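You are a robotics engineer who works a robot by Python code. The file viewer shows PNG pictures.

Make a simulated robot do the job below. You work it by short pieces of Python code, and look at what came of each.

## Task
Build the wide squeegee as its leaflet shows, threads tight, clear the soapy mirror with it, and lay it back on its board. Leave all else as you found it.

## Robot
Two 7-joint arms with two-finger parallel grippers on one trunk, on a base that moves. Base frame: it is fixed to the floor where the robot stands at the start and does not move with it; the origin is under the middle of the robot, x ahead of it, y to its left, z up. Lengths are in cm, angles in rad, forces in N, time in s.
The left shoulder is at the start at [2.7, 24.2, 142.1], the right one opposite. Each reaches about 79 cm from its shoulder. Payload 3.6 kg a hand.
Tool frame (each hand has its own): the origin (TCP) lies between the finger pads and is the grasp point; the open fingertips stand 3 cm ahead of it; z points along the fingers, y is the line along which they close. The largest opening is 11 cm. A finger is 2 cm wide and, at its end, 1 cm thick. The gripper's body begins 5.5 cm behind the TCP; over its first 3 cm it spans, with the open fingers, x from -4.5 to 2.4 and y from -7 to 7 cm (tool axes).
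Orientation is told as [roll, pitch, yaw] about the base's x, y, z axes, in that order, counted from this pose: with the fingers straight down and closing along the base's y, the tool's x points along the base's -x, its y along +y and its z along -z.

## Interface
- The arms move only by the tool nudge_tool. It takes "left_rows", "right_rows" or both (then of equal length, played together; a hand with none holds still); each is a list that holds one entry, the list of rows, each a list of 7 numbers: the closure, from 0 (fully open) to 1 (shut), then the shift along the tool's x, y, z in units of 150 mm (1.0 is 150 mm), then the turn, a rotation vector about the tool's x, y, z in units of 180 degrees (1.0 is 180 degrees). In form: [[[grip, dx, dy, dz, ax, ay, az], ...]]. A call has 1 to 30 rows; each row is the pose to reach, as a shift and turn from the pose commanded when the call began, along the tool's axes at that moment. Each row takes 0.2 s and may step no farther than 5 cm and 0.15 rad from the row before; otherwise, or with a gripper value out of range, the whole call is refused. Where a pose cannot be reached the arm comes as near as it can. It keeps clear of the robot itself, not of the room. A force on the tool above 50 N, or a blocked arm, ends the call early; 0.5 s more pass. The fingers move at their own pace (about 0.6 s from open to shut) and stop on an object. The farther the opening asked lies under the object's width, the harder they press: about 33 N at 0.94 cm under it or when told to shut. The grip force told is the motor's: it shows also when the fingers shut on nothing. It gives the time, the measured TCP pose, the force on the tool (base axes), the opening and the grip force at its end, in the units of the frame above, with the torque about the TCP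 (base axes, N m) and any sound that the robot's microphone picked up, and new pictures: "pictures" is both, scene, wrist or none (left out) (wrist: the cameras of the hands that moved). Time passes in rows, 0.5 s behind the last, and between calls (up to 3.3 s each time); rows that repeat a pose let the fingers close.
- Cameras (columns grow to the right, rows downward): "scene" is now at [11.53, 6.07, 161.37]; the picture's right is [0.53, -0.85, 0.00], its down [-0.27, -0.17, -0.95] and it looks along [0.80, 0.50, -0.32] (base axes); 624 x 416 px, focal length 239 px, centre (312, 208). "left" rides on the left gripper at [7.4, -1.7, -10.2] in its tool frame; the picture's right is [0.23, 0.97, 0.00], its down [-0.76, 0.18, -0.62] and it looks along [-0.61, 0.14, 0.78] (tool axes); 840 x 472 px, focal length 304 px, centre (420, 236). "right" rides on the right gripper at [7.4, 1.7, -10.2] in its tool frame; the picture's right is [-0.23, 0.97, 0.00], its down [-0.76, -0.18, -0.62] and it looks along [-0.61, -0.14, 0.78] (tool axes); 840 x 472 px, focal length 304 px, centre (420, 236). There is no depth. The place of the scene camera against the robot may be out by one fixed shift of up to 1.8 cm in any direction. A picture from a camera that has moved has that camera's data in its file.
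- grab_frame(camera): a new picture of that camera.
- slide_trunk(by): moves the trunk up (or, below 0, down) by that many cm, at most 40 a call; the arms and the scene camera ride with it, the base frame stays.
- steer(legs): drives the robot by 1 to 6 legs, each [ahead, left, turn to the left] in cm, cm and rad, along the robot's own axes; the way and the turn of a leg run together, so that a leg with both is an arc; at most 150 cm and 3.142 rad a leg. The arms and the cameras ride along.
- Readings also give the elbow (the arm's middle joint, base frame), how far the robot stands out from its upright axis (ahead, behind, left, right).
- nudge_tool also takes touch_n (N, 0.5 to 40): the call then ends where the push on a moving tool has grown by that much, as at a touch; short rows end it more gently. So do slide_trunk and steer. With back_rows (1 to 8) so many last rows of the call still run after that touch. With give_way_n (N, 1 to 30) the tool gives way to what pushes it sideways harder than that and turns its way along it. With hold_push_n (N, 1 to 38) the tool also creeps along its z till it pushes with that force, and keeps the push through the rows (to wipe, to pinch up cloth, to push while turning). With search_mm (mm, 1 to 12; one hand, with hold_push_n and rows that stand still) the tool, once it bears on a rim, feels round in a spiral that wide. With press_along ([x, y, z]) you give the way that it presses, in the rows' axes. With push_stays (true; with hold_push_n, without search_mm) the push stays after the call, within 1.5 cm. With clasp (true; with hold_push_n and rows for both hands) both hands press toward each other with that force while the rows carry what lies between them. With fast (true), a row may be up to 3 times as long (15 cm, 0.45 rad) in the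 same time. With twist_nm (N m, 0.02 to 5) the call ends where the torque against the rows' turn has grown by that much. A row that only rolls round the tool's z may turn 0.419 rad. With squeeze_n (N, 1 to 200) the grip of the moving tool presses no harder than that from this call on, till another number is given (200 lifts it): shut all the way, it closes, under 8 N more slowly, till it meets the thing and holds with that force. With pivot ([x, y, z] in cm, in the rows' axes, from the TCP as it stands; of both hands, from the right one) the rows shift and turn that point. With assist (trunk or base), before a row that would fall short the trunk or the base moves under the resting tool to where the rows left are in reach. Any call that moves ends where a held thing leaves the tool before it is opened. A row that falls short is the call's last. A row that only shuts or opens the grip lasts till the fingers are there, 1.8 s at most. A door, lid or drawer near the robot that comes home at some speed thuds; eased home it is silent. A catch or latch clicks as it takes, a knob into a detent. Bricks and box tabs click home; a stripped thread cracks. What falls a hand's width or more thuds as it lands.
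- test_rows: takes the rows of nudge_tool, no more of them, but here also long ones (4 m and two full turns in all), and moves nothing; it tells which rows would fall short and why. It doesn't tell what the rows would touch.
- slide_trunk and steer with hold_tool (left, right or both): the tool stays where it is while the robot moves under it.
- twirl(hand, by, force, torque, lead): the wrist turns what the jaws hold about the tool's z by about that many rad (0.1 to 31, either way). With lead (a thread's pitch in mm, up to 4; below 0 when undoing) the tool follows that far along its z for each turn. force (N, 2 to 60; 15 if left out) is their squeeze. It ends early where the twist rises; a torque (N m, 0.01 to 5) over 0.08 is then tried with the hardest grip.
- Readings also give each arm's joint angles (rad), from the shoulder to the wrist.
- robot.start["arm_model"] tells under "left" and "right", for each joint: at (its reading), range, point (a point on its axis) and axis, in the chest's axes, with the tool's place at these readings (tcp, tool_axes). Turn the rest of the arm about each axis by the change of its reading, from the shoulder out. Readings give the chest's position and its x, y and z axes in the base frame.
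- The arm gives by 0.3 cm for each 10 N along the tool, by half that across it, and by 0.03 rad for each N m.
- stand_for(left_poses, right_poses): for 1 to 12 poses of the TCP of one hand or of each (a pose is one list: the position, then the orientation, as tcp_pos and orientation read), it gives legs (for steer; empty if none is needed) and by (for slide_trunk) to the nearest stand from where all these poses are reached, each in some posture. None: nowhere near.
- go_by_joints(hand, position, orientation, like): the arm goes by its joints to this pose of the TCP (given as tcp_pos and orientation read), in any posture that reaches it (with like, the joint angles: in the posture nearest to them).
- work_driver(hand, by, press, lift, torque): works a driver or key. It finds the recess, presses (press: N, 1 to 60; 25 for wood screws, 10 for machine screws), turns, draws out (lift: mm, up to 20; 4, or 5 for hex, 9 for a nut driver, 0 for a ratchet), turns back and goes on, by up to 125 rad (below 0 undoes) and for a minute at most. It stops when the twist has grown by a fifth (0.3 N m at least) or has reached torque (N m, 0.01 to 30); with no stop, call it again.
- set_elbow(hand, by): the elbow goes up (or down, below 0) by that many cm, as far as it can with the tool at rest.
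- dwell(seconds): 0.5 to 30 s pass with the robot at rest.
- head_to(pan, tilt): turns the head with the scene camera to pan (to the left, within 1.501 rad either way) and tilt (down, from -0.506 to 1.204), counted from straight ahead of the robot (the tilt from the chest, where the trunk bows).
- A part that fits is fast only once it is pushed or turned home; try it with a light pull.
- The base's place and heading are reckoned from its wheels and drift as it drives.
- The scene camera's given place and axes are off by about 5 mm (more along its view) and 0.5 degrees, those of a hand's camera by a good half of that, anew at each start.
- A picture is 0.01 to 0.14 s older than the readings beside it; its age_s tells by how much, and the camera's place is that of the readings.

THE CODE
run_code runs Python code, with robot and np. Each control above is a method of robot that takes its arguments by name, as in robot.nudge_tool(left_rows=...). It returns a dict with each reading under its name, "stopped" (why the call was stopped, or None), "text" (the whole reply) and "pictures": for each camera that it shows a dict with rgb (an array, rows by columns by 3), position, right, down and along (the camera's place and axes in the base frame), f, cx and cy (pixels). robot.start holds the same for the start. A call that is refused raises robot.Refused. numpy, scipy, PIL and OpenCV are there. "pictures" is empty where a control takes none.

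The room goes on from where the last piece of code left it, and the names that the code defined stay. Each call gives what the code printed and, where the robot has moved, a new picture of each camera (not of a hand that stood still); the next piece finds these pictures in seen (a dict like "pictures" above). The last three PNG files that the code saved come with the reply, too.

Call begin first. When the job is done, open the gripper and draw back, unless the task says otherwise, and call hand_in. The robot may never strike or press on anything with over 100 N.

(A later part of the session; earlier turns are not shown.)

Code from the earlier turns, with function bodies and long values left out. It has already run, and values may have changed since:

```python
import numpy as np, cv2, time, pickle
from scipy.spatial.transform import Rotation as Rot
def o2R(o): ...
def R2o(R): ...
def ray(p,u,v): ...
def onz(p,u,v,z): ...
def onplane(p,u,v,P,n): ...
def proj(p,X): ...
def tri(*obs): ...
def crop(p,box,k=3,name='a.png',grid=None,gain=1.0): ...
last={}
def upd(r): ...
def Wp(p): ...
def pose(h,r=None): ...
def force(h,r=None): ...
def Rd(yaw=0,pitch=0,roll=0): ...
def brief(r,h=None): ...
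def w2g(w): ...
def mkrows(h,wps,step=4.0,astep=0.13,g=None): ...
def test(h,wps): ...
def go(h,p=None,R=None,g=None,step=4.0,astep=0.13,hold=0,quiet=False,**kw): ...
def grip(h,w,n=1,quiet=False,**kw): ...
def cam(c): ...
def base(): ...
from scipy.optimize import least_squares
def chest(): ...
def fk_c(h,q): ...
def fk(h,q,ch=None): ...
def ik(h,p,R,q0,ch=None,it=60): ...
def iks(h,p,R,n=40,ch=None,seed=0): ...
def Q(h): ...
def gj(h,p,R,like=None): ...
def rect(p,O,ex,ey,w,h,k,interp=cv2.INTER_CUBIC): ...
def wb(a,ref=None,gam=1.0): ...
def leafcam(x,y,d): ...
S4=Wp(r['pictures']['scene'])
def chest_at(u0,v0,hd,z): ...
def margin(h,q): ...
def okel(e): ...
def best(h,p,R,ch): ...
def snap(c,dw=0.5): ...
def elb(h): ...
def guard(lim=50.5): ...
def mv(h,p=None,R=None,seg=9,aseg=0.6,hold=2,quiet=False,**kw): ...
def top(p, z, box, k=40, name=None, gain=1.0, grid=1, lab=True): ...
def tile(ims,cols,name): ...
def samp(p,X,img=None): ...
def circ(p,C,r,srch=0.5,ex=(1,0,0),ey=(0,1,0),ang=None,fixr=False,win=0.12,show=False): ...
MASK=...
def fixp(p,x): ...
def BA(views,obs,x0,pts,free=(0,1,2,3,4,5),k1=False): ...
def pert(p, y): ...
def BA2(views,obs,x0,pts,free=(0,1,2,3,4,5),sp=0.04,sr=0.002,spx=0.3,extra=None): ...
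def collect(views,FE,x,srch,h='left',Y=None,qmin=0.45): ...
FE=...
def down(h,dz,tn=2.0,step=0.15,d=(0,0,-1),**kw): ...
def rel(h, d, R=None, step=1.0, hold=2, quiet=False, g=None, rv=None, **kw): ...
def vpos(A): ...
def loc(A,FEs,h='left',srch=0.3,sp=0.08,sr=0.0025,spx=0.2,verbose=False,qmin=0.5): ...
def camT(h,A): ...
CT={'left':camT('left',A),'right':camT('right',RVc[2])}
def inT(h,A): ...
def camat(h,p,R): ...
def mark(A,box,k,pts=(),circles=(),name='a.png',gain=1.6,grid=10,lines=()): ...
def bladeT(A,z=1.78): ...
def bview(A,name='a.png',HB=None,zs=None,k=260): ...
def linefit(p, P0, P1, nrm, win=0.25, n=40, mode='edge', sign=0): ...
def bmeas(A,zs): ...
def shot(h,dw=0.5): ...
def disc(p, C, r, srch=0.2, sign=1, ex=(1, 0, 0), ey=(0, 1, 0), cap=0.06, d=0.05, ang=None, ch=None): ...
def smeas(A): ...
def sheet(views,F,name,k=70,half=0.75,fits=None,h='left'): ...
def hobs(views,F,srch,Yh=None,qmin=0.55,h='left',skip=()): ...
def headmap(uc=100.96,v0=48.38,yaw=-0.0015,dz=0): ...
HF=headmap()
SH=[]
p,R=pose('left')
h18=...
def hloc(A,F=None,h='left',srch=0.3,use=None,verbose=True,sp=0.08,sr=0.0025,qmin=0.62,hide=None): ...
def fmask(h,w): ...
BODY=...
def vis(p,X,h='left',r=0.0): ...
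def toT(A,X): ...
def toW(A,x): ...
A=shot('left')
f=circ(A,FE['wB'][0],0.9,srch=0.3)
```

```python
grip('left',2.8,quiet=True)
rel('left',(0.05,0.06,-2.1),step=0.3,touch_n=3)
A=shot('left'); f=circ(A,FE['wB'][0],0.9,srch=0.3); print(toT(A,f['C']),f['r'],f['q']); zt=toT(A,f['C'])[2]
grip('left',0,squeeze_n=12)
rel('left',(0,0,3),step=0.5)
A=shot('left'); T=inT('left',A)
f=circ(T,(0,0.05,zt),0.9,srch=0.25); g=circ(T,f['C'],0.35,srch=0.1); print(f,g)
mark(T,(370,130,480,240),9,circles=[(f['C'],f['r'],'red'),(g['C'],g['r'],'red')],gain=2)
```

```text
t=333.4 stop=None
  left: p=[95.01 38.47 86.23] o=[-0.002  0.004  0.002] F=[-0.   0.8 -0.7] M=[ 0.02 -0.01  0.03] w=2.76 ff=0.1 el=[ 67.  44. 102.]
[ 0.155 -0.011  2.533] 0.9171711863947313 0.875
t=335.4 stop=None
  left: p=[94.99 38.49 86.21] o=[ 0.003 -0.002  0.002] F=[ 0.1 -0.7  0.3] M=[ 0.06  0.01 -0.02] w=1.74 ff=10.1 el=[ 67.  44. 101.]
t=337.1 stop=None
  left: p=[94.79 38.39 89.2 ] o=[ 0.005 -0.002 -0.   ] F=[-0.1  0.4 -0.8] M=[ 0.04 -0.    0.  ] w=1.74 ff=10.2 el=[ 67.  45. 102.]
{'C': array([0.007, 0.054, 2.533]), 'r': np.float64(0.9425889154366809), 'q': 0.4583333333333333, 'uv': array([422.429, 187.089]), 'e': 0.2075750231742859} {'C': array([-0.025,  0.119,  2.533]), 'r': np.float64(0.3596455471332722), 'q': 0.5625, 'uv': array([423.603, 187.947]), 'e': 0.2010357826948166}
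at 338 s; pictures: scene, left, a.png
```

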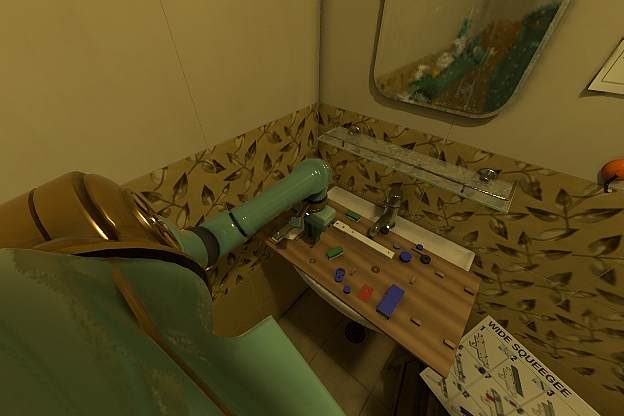

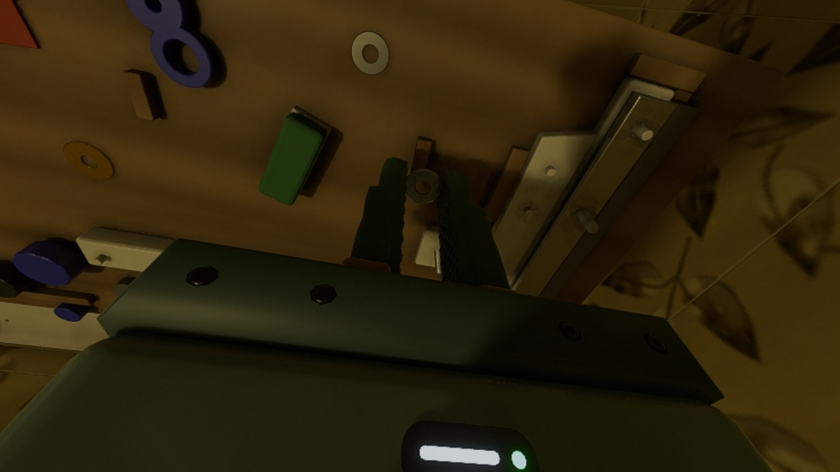

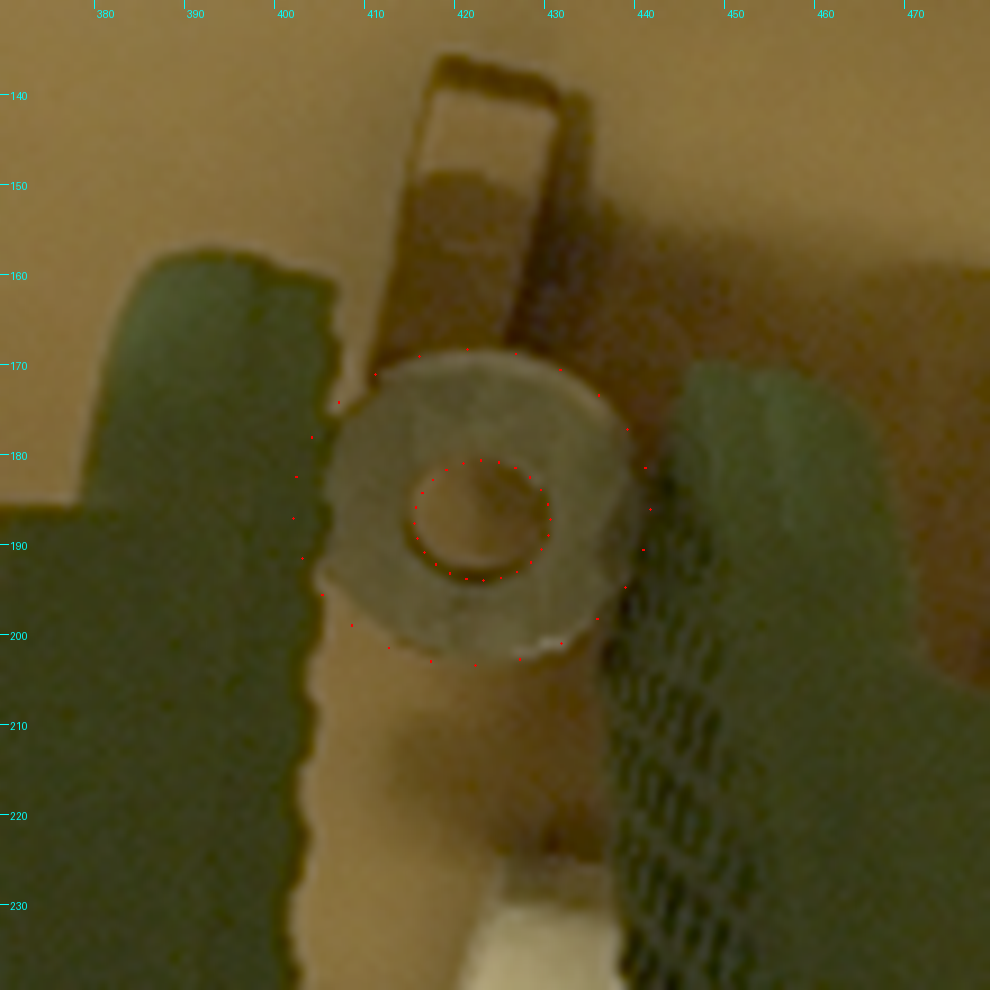

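```python
h19=r'''
def aim(xT,Xw,tol=0.05,n=5,h='left',locf=None,ztol=0.15,**kw):
    for it in range(n+1):
        A=shot(h); A,ks=(locf or hloc)(A,**kw)
        e=np.array(Xw,float)-toW(A,xT); print('  aim err',e.round(3),'o',R2o(A['tR']))
        if (np.abs(e[:2]).max()<tol and abs(e[2])<ztol) or it==n or len(ks)<2: break
        if np.abs(e).max()>0.8: print('too far off'); break
        if abs(e[2])<ztol*0.7: e[2]=0
        rel(h,e*0.9,quiet=True)
    return A,e
def peek(A,xT,Xw,r1,r2,name='a.png',half=1.4,k=300,gain=2):
    u,v=proj(A,toW(A,xT)); s=int(half*24)
    return mark(A,(int(u)-s,int(v)-s,int(u)+s,int(v)+s),900/(2*s),circles=[(toW(A,xT),r1,'red'),(Xw,r2,'cyan')],name=name,gain=gain,grid=None)
'''
open('h19.py','w').write(h19); exec(h19)
xT=np.array([-0.01,0.09,2.55])
mv('left',(98,43,92),Rd(0),quiet=True,hold=0)
mv('left',(106.4,48.28,90.2),Rd(0),step=2)
mv('left',(106.45,48.28,89.2),Rd(0),step=0.5,touch_n=3); print(Q('left'))
A,e=aim(xT,HF['S2'][0]+[0,0,0.45])
peek(A,xT,HF['S2'][0],0.355,0.215)
```

```text
t=341.2 stop=None
  left: p=[106.28  48.36  90.17] o=[ 0.002 -0.002  0.004] F=[ 0.1  0.5 -0.1] M=[0.   0.03 0.01] w=1.74 ff=9.6 el=[ 77.  43. 109.]
t=342.1 stop=None
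  left: p=[106.42  48.33  89.3 ] o=[ 0.001 -0.002 -0.006] F=[-0.4 -0.7 -0.4] M=[ 0.01 -0.01  0.  ] w=1.74 ff=10.0 el=[ 78.  43. 109.]
[ 0.789  0.639 -0.126  0.906  1.236 -2.021  0.527]
   hloc [('q3', 0.4), ('TP', 0.3)] [-0.03  0.02  0.01] [0.1 0.5 1.5]
  aim err [ 0.054 -0.079 -0.164] o [ 0.001 -0.003 -0.002]
   hloc [('q3', 0.3), ('TP', 0.1)] [-0.15  0.04 -0.05] [0.3 0.7 0.5]
  aim err [ 0.05   0.034 -0.051] o [ 0.002 -0.001 -0.005]
   hloc [('q3', 0.3), ('TP', 0.2)] [-0.15  0.04 -0.05] [0.3 0.7 0.7]
  aim err [ 0.055  0.035 -0.055] o [ 0.002 -0.    -0.004]
   hloc [('q3', 0.4), ('TP', 0.2)] [-0.1   0.   -0.03] [0.1 0.7 1.1]
  aim err [-0.08   0.157 -0.035] o [ 0.002 -0.    -0.004]
   hloc [('q3', 0.2), ('TP', 0.2)] [-0.02  0.02  0.02] [0.1 0.3 0.9]
  aim err [-0.035 -0.116  0.04 ] o [ 0.002 -0.001 -0.004]
   hloc [('q3', 0.2), ('TP', 0.2)] [-0.11 -0.12  0.03] [-0.4  0.7  1.2]
  aim err [ 0.054  0.009 -0.056] o [ 0.002 -0.    -0.002]
at 349 s; pictures: scene, left, a.png
```

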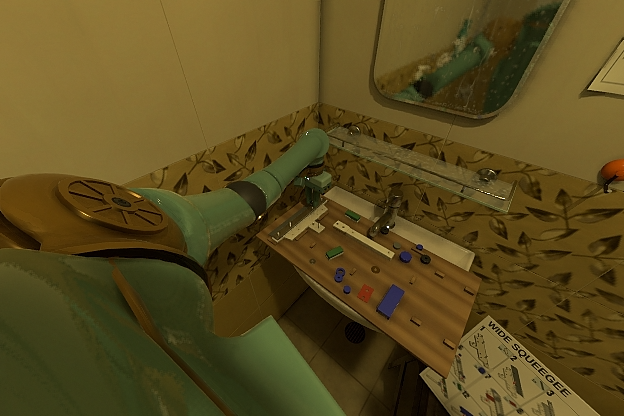

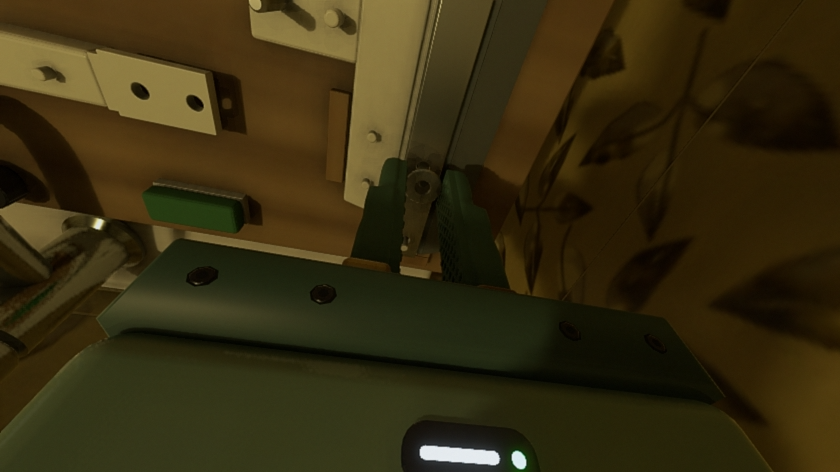

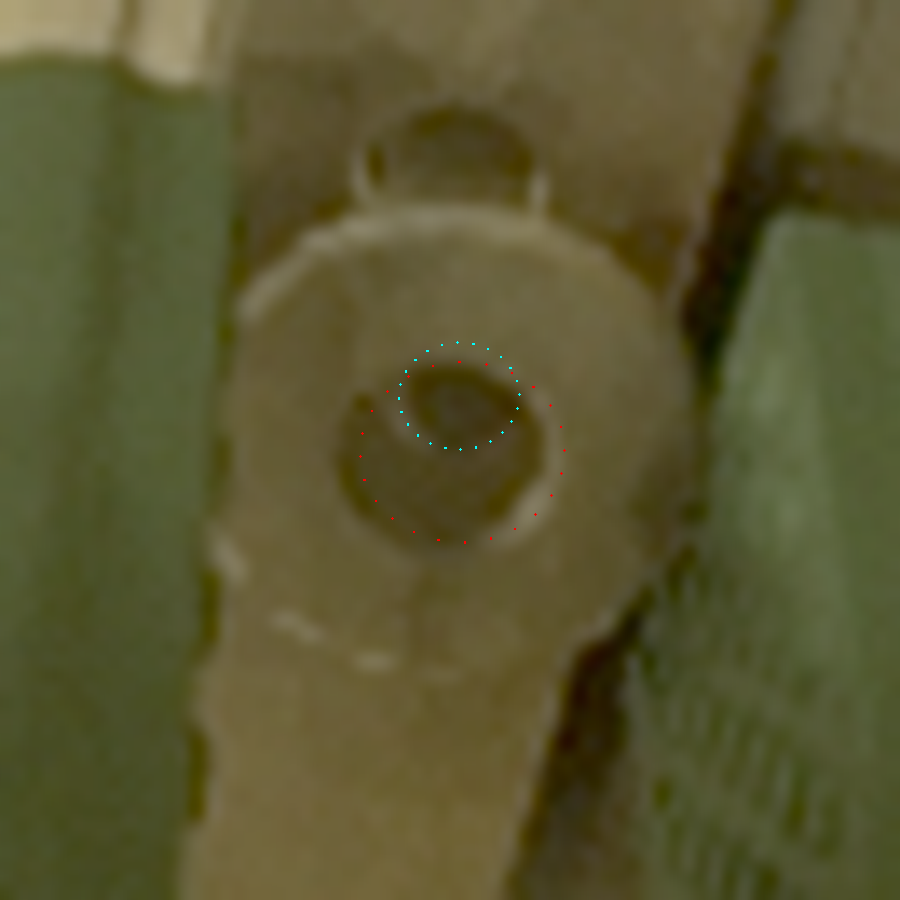

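```python
rel('left',(0.03,0.03,-0.1),quiet=True)
down('left',1.0,2.5,0.1)
A=shot('left'); A,_=hloc(A); print(toW(A,xT)); peek(A,xT,HF['S2'][0],0.355,0.215)
```

```text
t=351.8 stop=None
  left: p=[106.55  48.38  88.  ] o=[ 0.002 -0.001 -0.003] F=[-0.3  0.6  0.6] M=[ 0.01 -0.   -0.03] w=1.74 ff=9.2 el=[ 78.  42. 108.]
   hloc [('q3', 0.3), ('TP', 0.2)] [ 0.04  0.04 -0.02] [0.2 0.2 1.3]
[106.596  48.291  85.525]
at 352 s; pictures: scene, left, a.png
```

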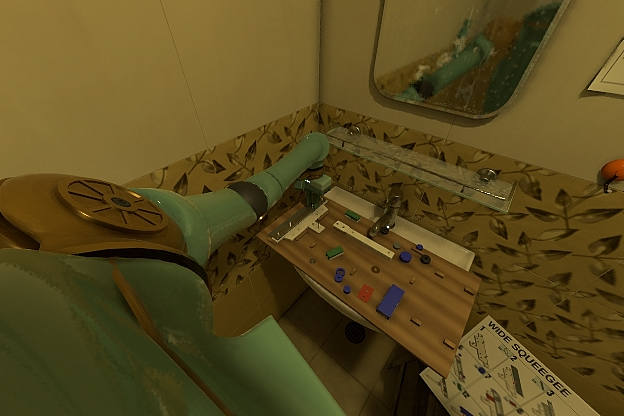

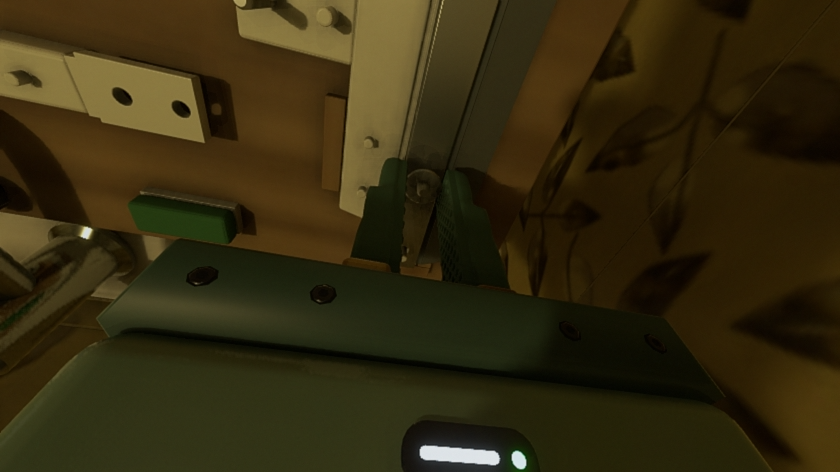

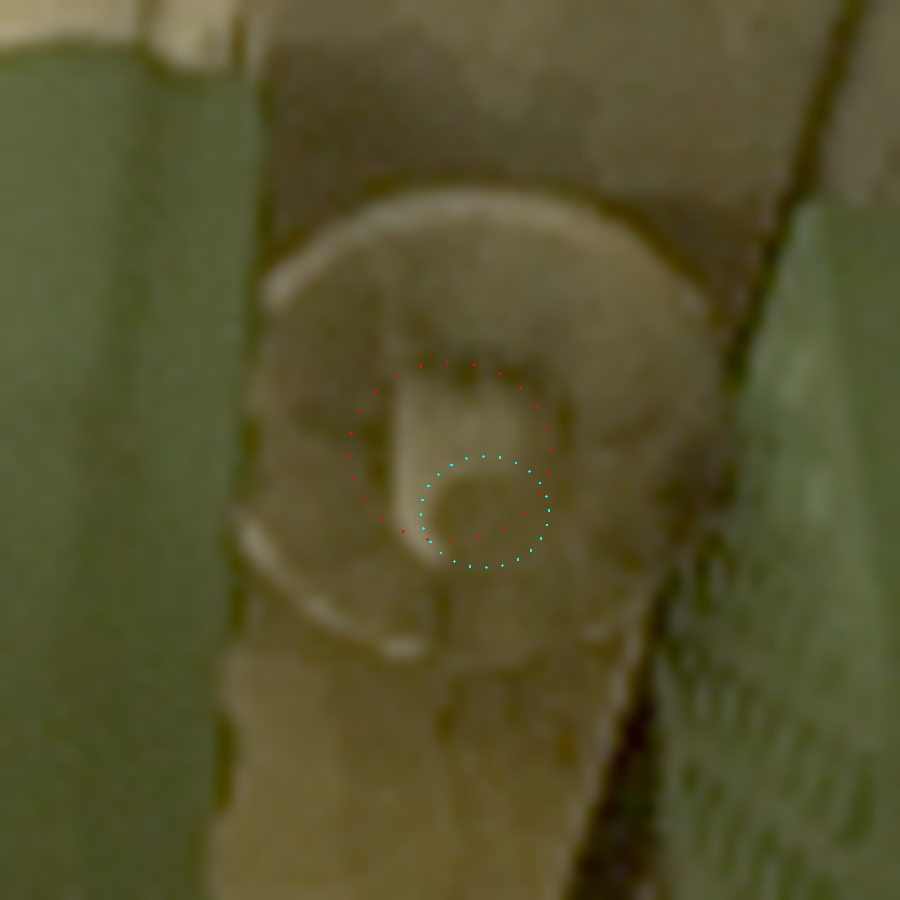

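```python
down('left',1.0,3.0,0.1)
rel('left',(0,0,0.1),quiet=True); grip('left',2.8,n=3); rel('left',(-0.2,0,3),step=1)
A=shot('left'); A,_=hloc(A); mark(A,(350,80,500,220),6,circles=[((106.45,48.37,84.5),0.9,'red')],gain=2)
FE.pop('wB')
mv('left',(98,42,92),Rd(0),quiet=True,hold=0)
mv('left',(90.45,34.92,87.3),Rd(0),step=2)
A=shot('left'); f=circ(A,FE['wA'][0],0.89,srch=0.3); print(f); print(toT(A,f['C']))
```

```text
t=354.9 stop=stopped in row 10 (left hand): the force on the tool changed by as much as was asked; the commanded pose now lies on the row's line, as far along as the tool got
  left: p=[106.39  48.24  87.3 ] o=[ 0.002 -0.001 -0.003] F=[-0.4  0.   1. ] M=[-0.   -0.01  0.01] w=1.74 ff=10.0 el=[ 78.  42. 109.]
t=356.5 stop=None
  left: p=[106.5   48.32  87.44] o=[ 0.002 -0.001 -0.003] F=[-0.5 -0.  -0.3] M=[ 0.03 -0.01 -0.02] w=2.85 ff=0.2 el=[ 78.  42. 109.]
t=357.9 stop=None
  left: p=[106.27  48.48  90.44] o=[ 0.002 -0.001 -0.003] F=[-0.1  0.5 -0.5] M=[0.01 0.02 0.  ] w=2.85 ff=0.1 el=[ 78.  43. 109.]
   hloc [('P2', 0.1), ('q3', 0.2), ('TP', 0.1)] [ 0.02 -0.04  0.02] [-0.3  0.1  0.2]
t=362.3 stop=None
  left: p=[90.41 34.95 87.24] o=[-0.001  0.002 -0.002] F=[ 0.3  0.6 -0.5] M=[ 0.   -0.02 -0.01] w=2.85 ff=0.1 el=[ 64.  45. 101.]
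{'C': array([90.446, 35.006, 83.023]), 'r': np.float64(0.8889986768702433), 'q': 0.7291666666666666, 'uv': array([420.21, 170.82]), 'e': 0.31810474395751953}
[-0.031  0.029  4.227]
at 363 s; pictures: scene, left, a.png
```

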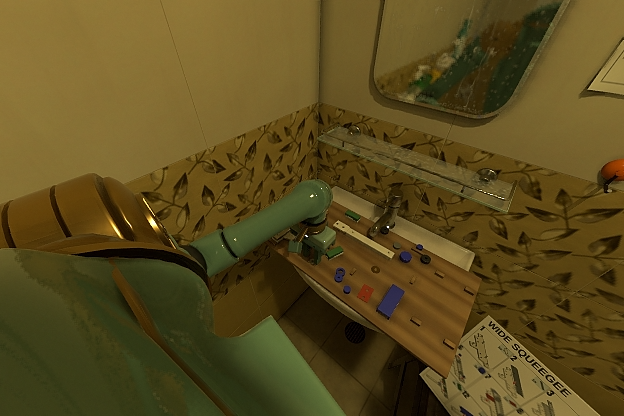

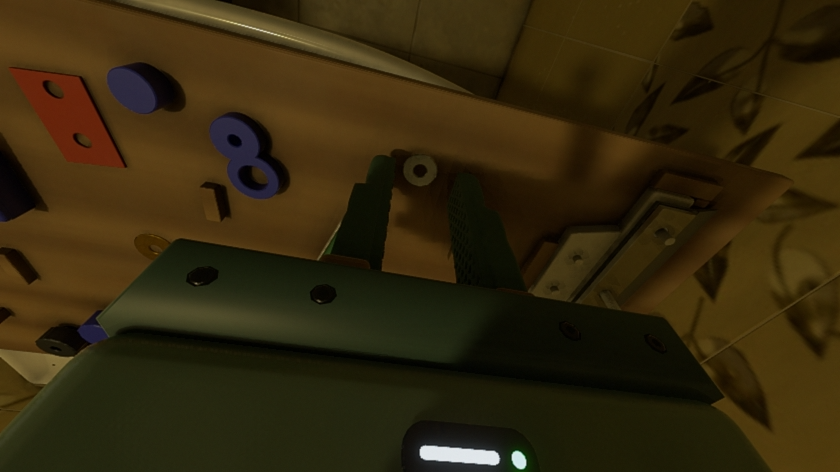

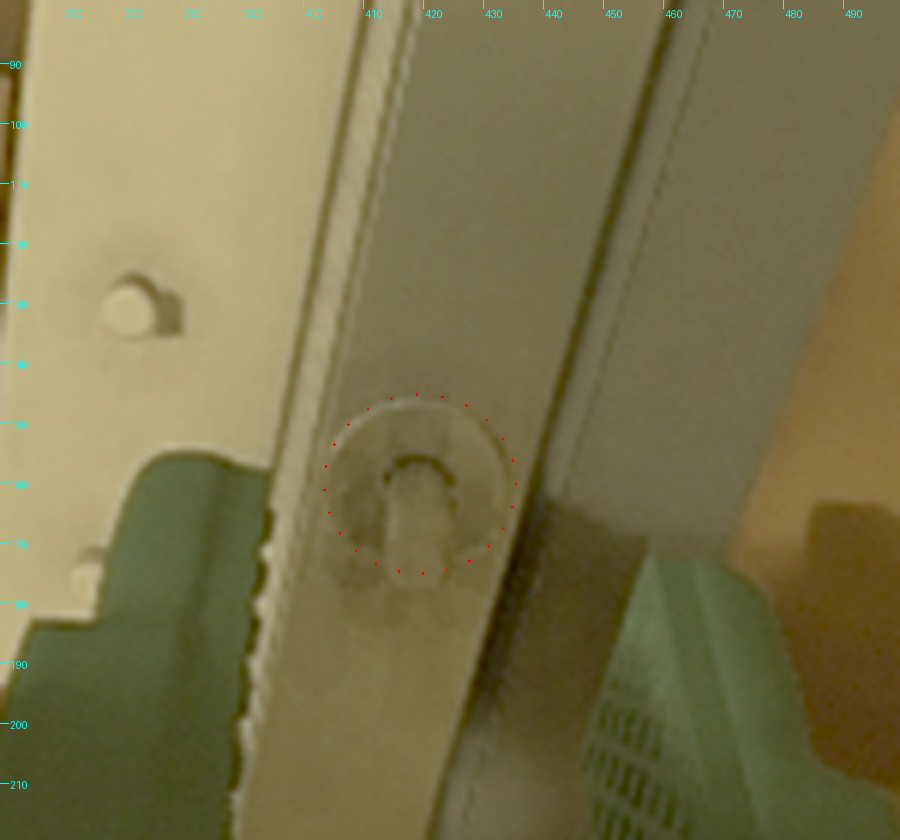

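```python
down('left',1.7,2.5,0.1)
A=shot('left'); f=circ(A,FE['wA'][0],0.89,srch=0.3); print(toT(A,f['C']),f['r'],f['q']); brief(last,'left')
grip('left',0,squeeze_n=12)
rel('left',(0,0,2.5),step=0.4)
A=shot('left'); T=inT('left',A)
f=circ(T,(0,0.05,2.87),0.9,srch=0.25); g=circ(T,f['C'],0.35,srch=0.1); print(f,g)
mark(T,(370,130,480,240),9,circles=[(f['C'],f['r'],'red'),(g['C'],g['r'],'red')],gain=2)
```

```text
t=366.6 stop=stopped in row 16 (left hand): the force on the tool changed by as much as was asked; the commanded pose now lies on the row's line, as far along as the tool got
  left: p=[90.43 34.98 85.89] o=[ 0.001  0.002 -0.002] F=[-0.5 -0.4  2.5] M=[ 0.03 -0.01  0.04] w=2.84 ff=0.1 el=[ 63.  44. 100.]
[-0.158  0.005  2.867] 0.8968483857379109 0.875
t=367.1 stop=None
  left: p=[90.43 34.98 85.89] o=[ 0.001  0.002 -0.002] F=[ 0.  -0.2  1.6] M=[ 0.02 -0.02  0.03] w=2.84 ff=0.0 el=[ 63.  44. 100.]
t=368.6 stop=None
  left: p=[90.42 34.97 85.89] o=[ 0.001  0.002 -0.002] F=[1.  0.1 2. ] M=[-0.02 -0.02  0.01] w=1.62 ff=10.0 el=[ 63.  44. 100.]
t=370.6 stop=None
  left: p=[90.44 35.05 88.37] o=[ 0.003  0.001 -0.003] F=[0.  0.4 0.2] M=[ 0.   -0.05  0.02] w=1.62 ff=10.0 el=[ 64.  45. 101.]
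{'C': array([0.069, 0.078, 2.87 ]), 'r': np.float64(0.9226370224801054), 'q': 0.5416666666666666, 'uv': array([423.154, 182.625]), 'e': 0.19496333599090576} {'C': array([0.048, 0.069, 2.87 ]), 'r': np.float64(0.33716740573945814), 'q': 0.7916666666666666, 'uv': array([422.868, 182.964]), 'e': 0.32103419303894043}
at 371 s; pictures: scene, left, a.png
```

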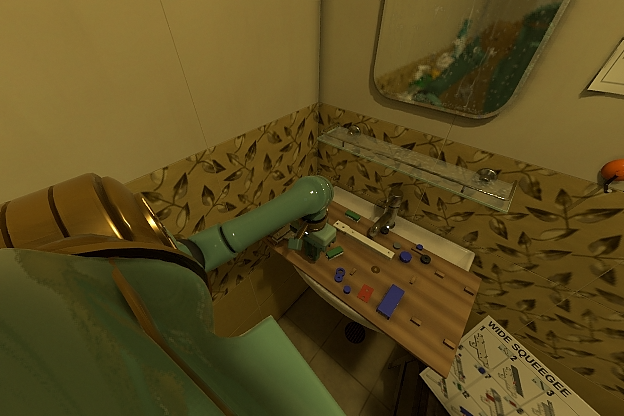

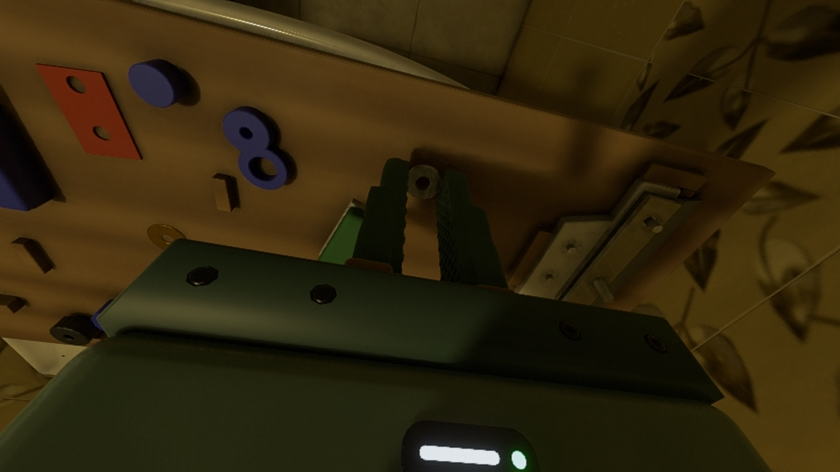

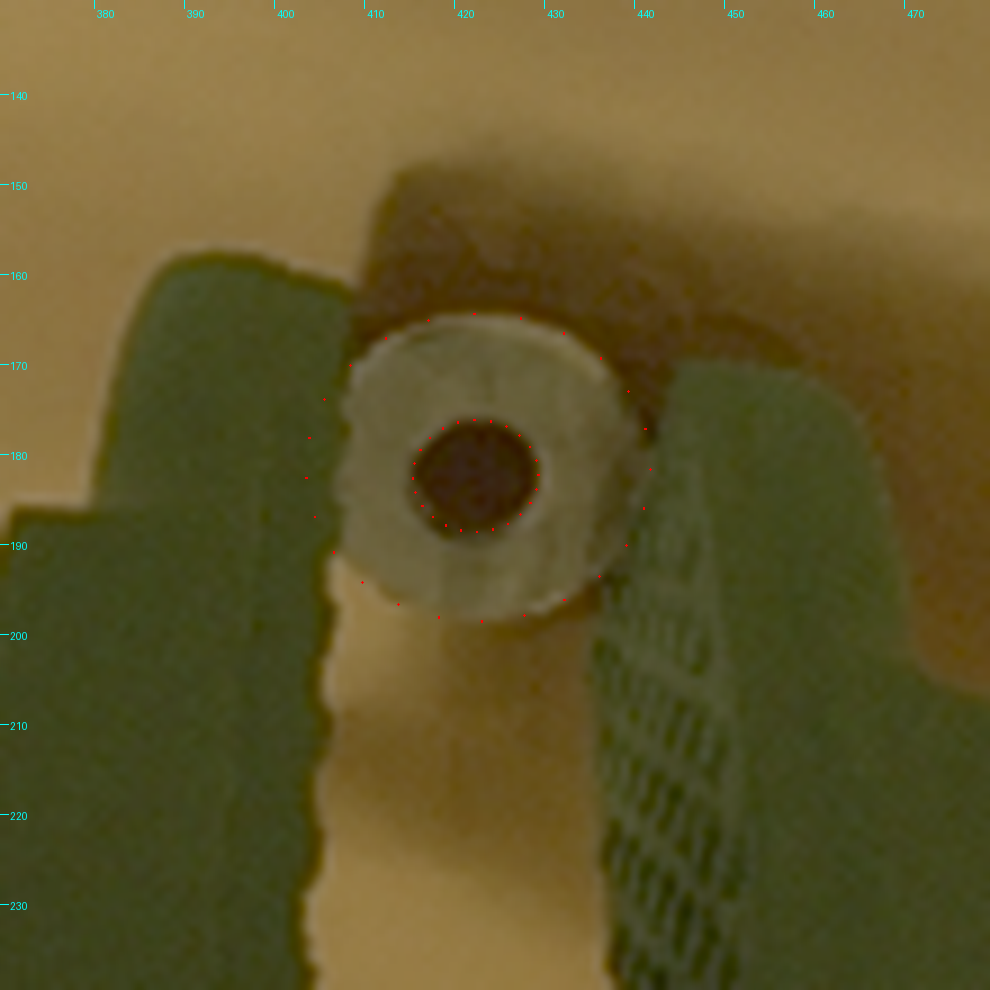

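```python
FE.pop('wA'); xT=np.array([0.03,0.06,2.87])
mv('left',(93,39,91),Rd(0),quiet=True,hold=0,step=2)
mv('left',(95.5,48.32,90.3),Rd(0),step=2)
mv('left',(95.5,48.32,89.5),Rd(0),step=0.5,touch_n=3,quiet=True)
A,e=aim(xT,HF['S1'][0]+[0,0,0.45],tol=0.06)
peek(A,xT,HF['S1'][0],0.355,0.215)
```

```text
t=374.6 stop=None
  left: p=[95.39 48.29 90.06] o=[ 0.001  0.001 -0.004] F=[ 0.1 -0.5 -0.1] M=[ 0.    0.01 -0.03] w=1.62 ff=9.8 el=[ 67.  47. 104.]
   hloc [('P1', 0.2), ('q1', 0.2), ('q2', 0.2), ('TP', 0.4)] [ 0.06  0.08 -0.07] [ 0.7 -0.   3.8]
  aim err [-0.154  0.019 -0.147] o [-0.005 -0.004  0.01 ]
   hloc [('P1', 0.4), ('q1', 0.2), ('q2', 0.2), ('TP', 0.2)] [ 0.03  0.03 -0.1 ] [ 0.7 -0.3  3.5]
  aim err [-0.015 -0.084 -0.077] o [-0.005 -0.004  0.01 ]
   hloc [('P1', 0.1), ('q1', 0.1), ('TP', 0.2)] [ 0.11 -0.11 -0.04] [-0.2 -0.2  2.1]
  aim err [-0.095  0.246 -0.059] o [-0.006 -0.004  0.008]
   hloc [('P1', 0.5), ('q1', 0.1), ('q2', 0.5), ('TP', 0.1)] [ 0.08 -0.1  -0.09] [ 0.2 -0.4  2. ]
  aim err [ 0.181 -0.035  0.037] o [-0.006 -0.004  0.008]
   hloc [('P1', 0.3), ('q1', 0.3), ('q2', 0.1), ('TP', 0.2)] [-0.03 -0.04 -0.07] [ 0.1 -0.2  2.8]
  aim err [ 0.113 -0.194 -0.014] o [-0.006 -0.004  0.009]
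   hloc [('P1', 0.4), ('q1', 0.3), ('q2', 0.6), ('TP', 0.2)] [ 0.08  0.03 -0.07] [ 0.7 -0.3  1.9]
  aim err [-0.072  0.1   -0.035] o [-0.005 -0.004  0.008]
at 382 s; pictures: scene, left, a.png
```

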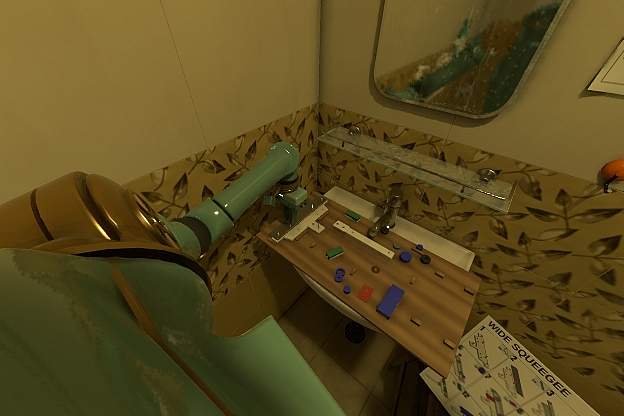

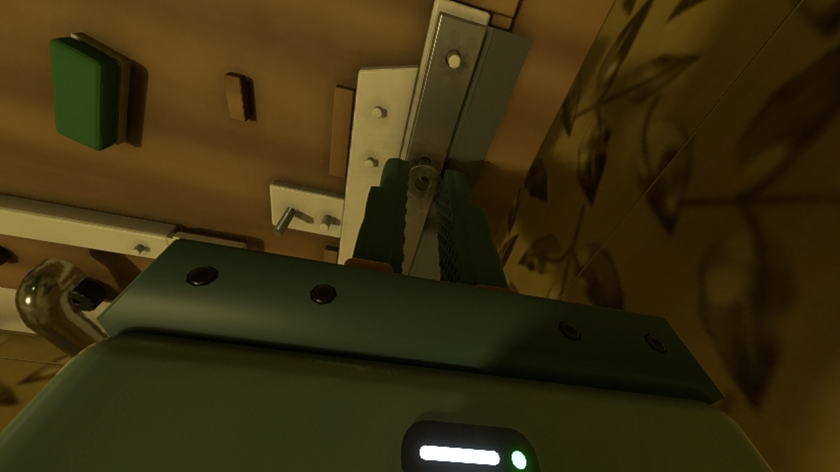

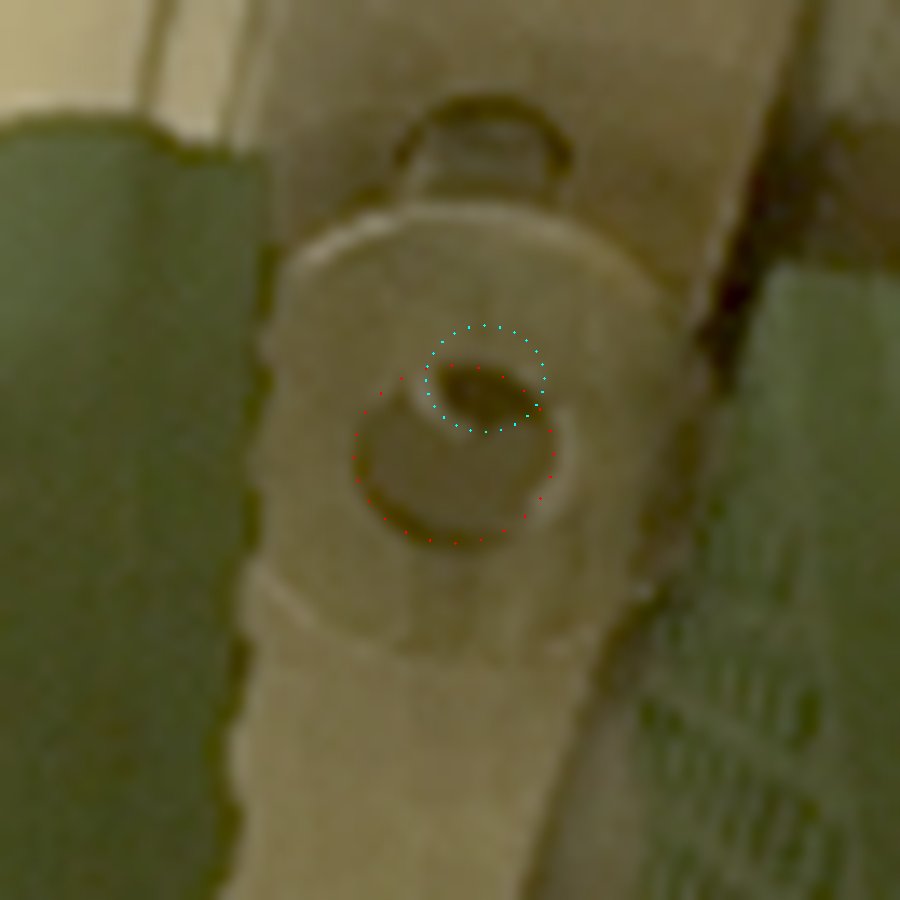

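```python
h20=r'''
def aim(xT,Xw,tol=0.06,n=5,h='left',locf=None,nmin=2,**kw):
    cum=np.zeros(3); need=[]
    for it in range(n+1):
        A=shot(h); A,ks=(locf or hloc)(A,**kw)
        e=np.array(Xw,float)-toW(A,xT); need.append(cum+e); m=np.mean(need,0)-cum
        print('  aim err',e.round(3),'mean',m.round(3),'o',R2o(A['tR']))
        if len(ks)<2 or np.abs(e).max()>0.9: print('  not sure, stop'); break
        if it+1>=nmin and np.abs(e[:2]).max()<tol*1.3 and np.abs(m[:2]).max()<tol and abs(m[2])<0.15: break
        if it==n: break
        if np.abs(e).max()>0.35: need=[]
        rel(h,m,quiet=True); cum+=m
    return A,e,m
'''
open('h20.py','w').write(h20); exec(h20)
rel('left',(-0.13,0.087,-0.05),quiet=True)
A=shot('left'); A,_=hloc(A); print(HF['S1'][0]-toW(A,xT))
down('left',0.9,2.2,0.1)
A=shot('left'); A,_=hloc(A); print(HF['S1'][0]-toW(A,xT)); peek(A,xT,HF['S1'][0],0.355,0.215)
```

```text
hloc [('P1', 0.1), ('q1', 0.2), ('q2', 0.0), ('TP', 0.4)] [-0.04 -0.06  0.02] [-0.6 -0.4  3.3]
[ 0.067  0.114 -0.531]
t=385.9 stop=stopped in row 9 (left hand): the force on the tool changed by as much as was asked; the commanded pose now lies on the row's line, as far along as the tool got
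  left: p=[95.56 48.45 88.84] o=[-0.006 -0.004  0.006] F=[-0.3 -0.6 -0.5] M=[-0.01 -0.02 -0.06] w=1.62 ff=10.1 el=[ 67.  47. 104.]
   hloc [('P1', 0.2), ('q1', 0.1), ('TP', 0.3)] [ 0.13  0.02 -0.12] [ 0.6 -0.   2.7]
[-0.084 -0.037  0.269]
at 386 s; pictures: scene, left, a.png
```

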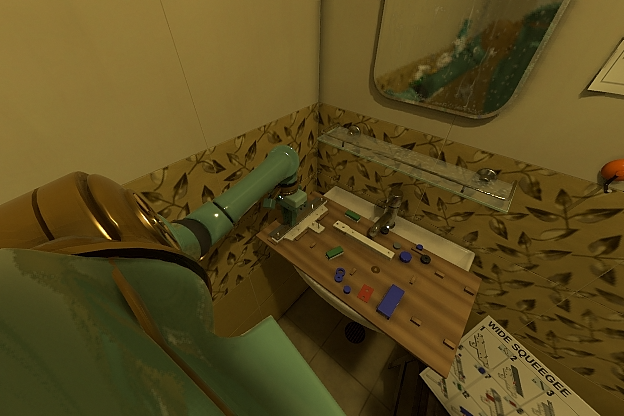

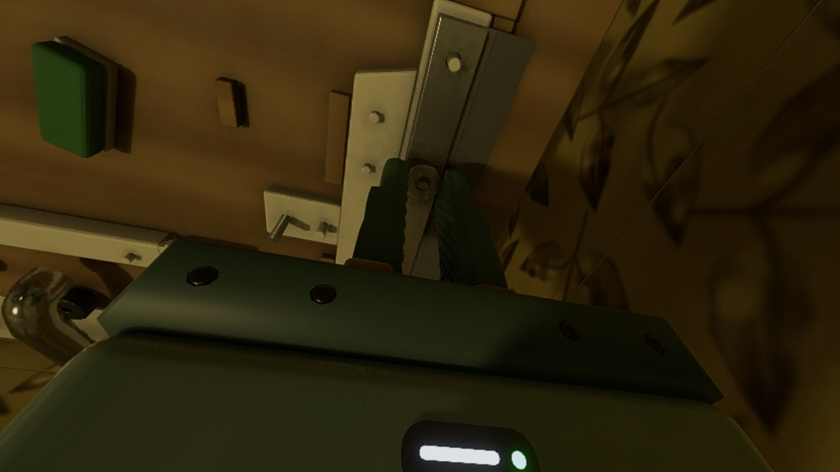

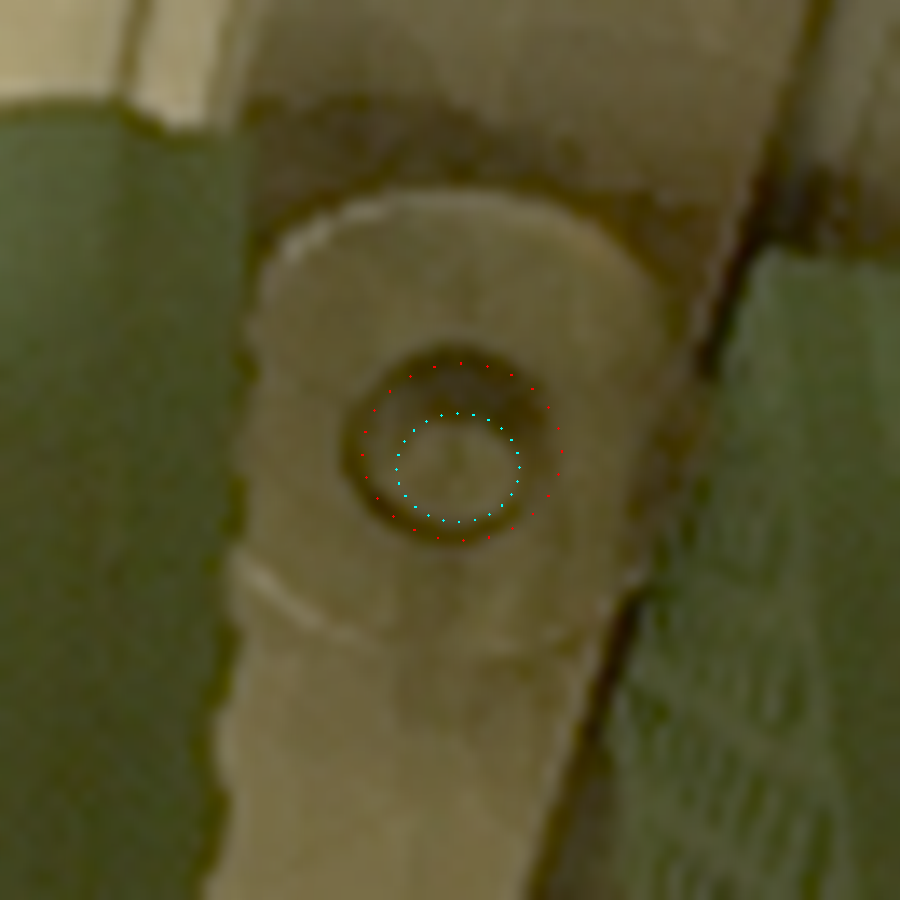

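```python
down('left',1.6,3.0,0.1)
if pose('left')[0][2]<88.2:
    rel('left',(0,0,0.1),quiet=True); grip('left',2.8,n=3); rel('left',(0,0,3.5),step=1)
    mv('left',(100,45,91.5),Rd(0.5,-0.2),g=0,quiet=True)
A=shot('left'); A,_=hloc(A); mark(A,(330,40,630,240),5,circles=[((106.45,48.37,84.47),0.9,'red'),((95.47,48.39,84.47),0.9,'red')],gain=2)
```

```text
t=390.4 stop=stopped in row 16 (left hand): the force on the tool changed by as much as was asked; the commanded pose now lies on the row's line, as far along as the tool got
  left: p=[95.5  48.39 87.43] o=[-0.007 -0.004  0.007] F=[-0.9  0.   1.3] M=[0.   0.01 0.03] w=1.62 ff=9.8 el=[ 67.  47. 104.]
t=392.0 stop=None
  left: p=[95.48 48.41 87.44] o=[-0.005 -0.004  0.009] F=[ 0.6 -0.1 -0.6] M=[-0.01 -0.01 -0.01] w=2.82 ff=0.1 el=[ 66.  47. 104.]
t=393.3 stop=None
  left: p=[95.34 48.35 90.98] o=[-0.005 -0.004  0.007] F=[0.1 0.6 0.4] M=[-0.   -0.01 -0.02] w=2.82 ff=0.0 el=[ 67.  48. 105.]
   hloc [('P1', 0.1), ('P2', 0.6), ('q1', 0.2), ('q2', 0.1), ('q4', 0.2), ('TP', 0.3)] [ 0.23  0.08 -0.03] [-0.   0.2  1.6]
at 395 s; pictures: scene, left, a.png
```

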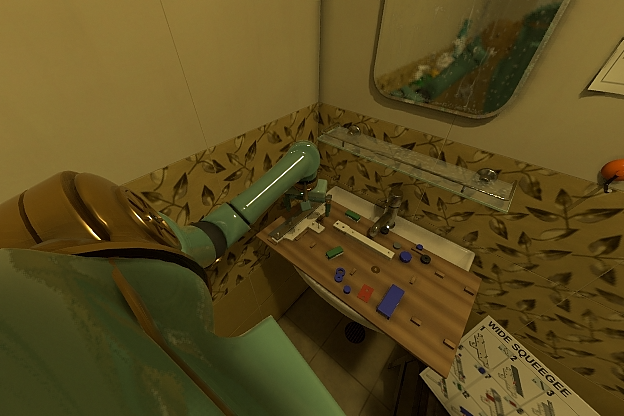

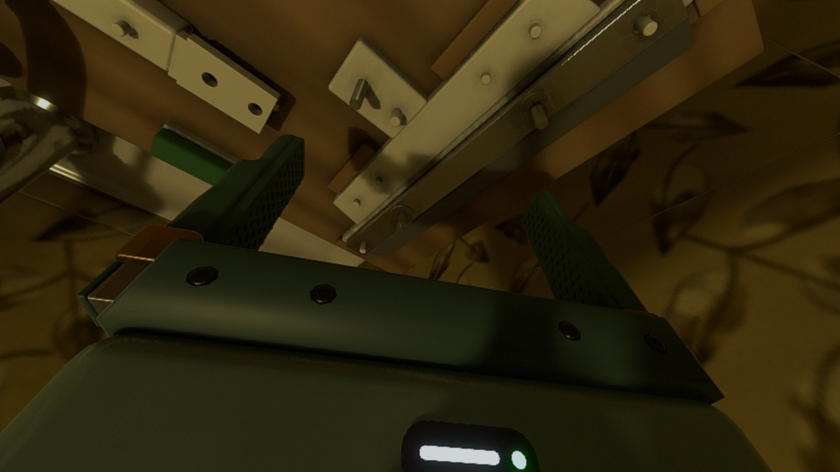

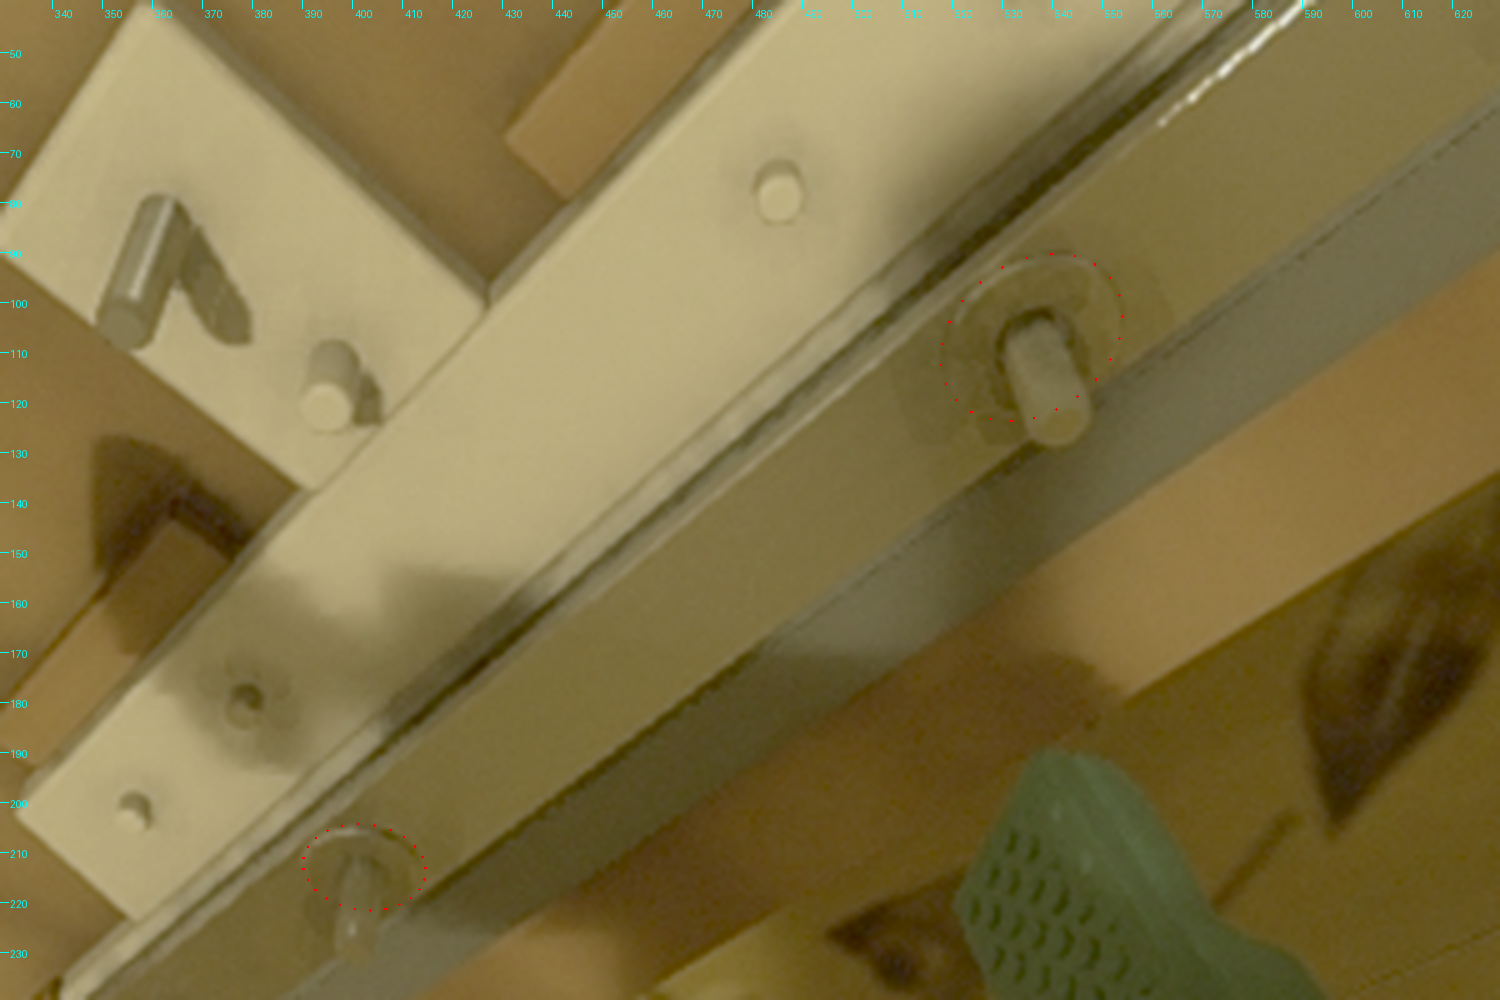

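```python
mv('left',(98,30,94),Rd(0.1,-0.2),quiet=True,hold=0)
CV=[]
for p,R in [((103,17,91),Rd(0.2,-0.35)),((107,13,90.5),Rd(0.0,-0.4)),((108,14,90),Rd(0.7,-0.4))]:
    r=mv('left',p,R); A=shot('left'); A,_,_=loc(A,FE,verbose=True); CV.append(A)
tile([top(p,84.33,(104,120,8,29),45,None,1.7,1) for p in CV[1:]],2,'a.png')
crop(CV[2],(250,40,650,280),4,'b.png',10,1.7)
```

```text
t=399.7 stop=None
  left: p=[102.95  16.9   90.8 ] o=[ 0.002 -0.345  0.197] F=[-0.5  0.4  0.6] M=[ 0.01  0.01 -0.01] w=11.0 ff=0.0 el=[ 74.  32. 100.]
   loc [('brass', 0.04), ('h1', 0.11), ('h2', 0.13)] [-0.06  -0.076 -0.017] [ 0.502  0.033 -0.287]
t=401.4 stop=None
  left: p=[106.96  13.05  90.42] o=[ 0.003 -0.407  0.002] F=[0.1 0.8 1.1] M=[ 0.03  0.01 -0.05] w=11.0 ff=0.1 el=[ 77.  30. 102.]
   loc [('h1', 0.02)] [0.008 0.019 0.043] [ 1.017  0.001 -0.2  ]
t=404.0 stop=None
  left: p=[107.88  14.14  89.98] o=[-0.001 -0.399  0.697] F=[ 0.1  0.3 -0.1] M=[-0.02  0.01  0.  ] w=11.0 ff=0.1 el=[ 78.  24. 103.]
   loc [('brass', 0.03)] [ 0.04  -0.077 -0.085] [-0.918 -0.891  0.349]
at 404 s; pictures: scene, left, a.png, b.png
```

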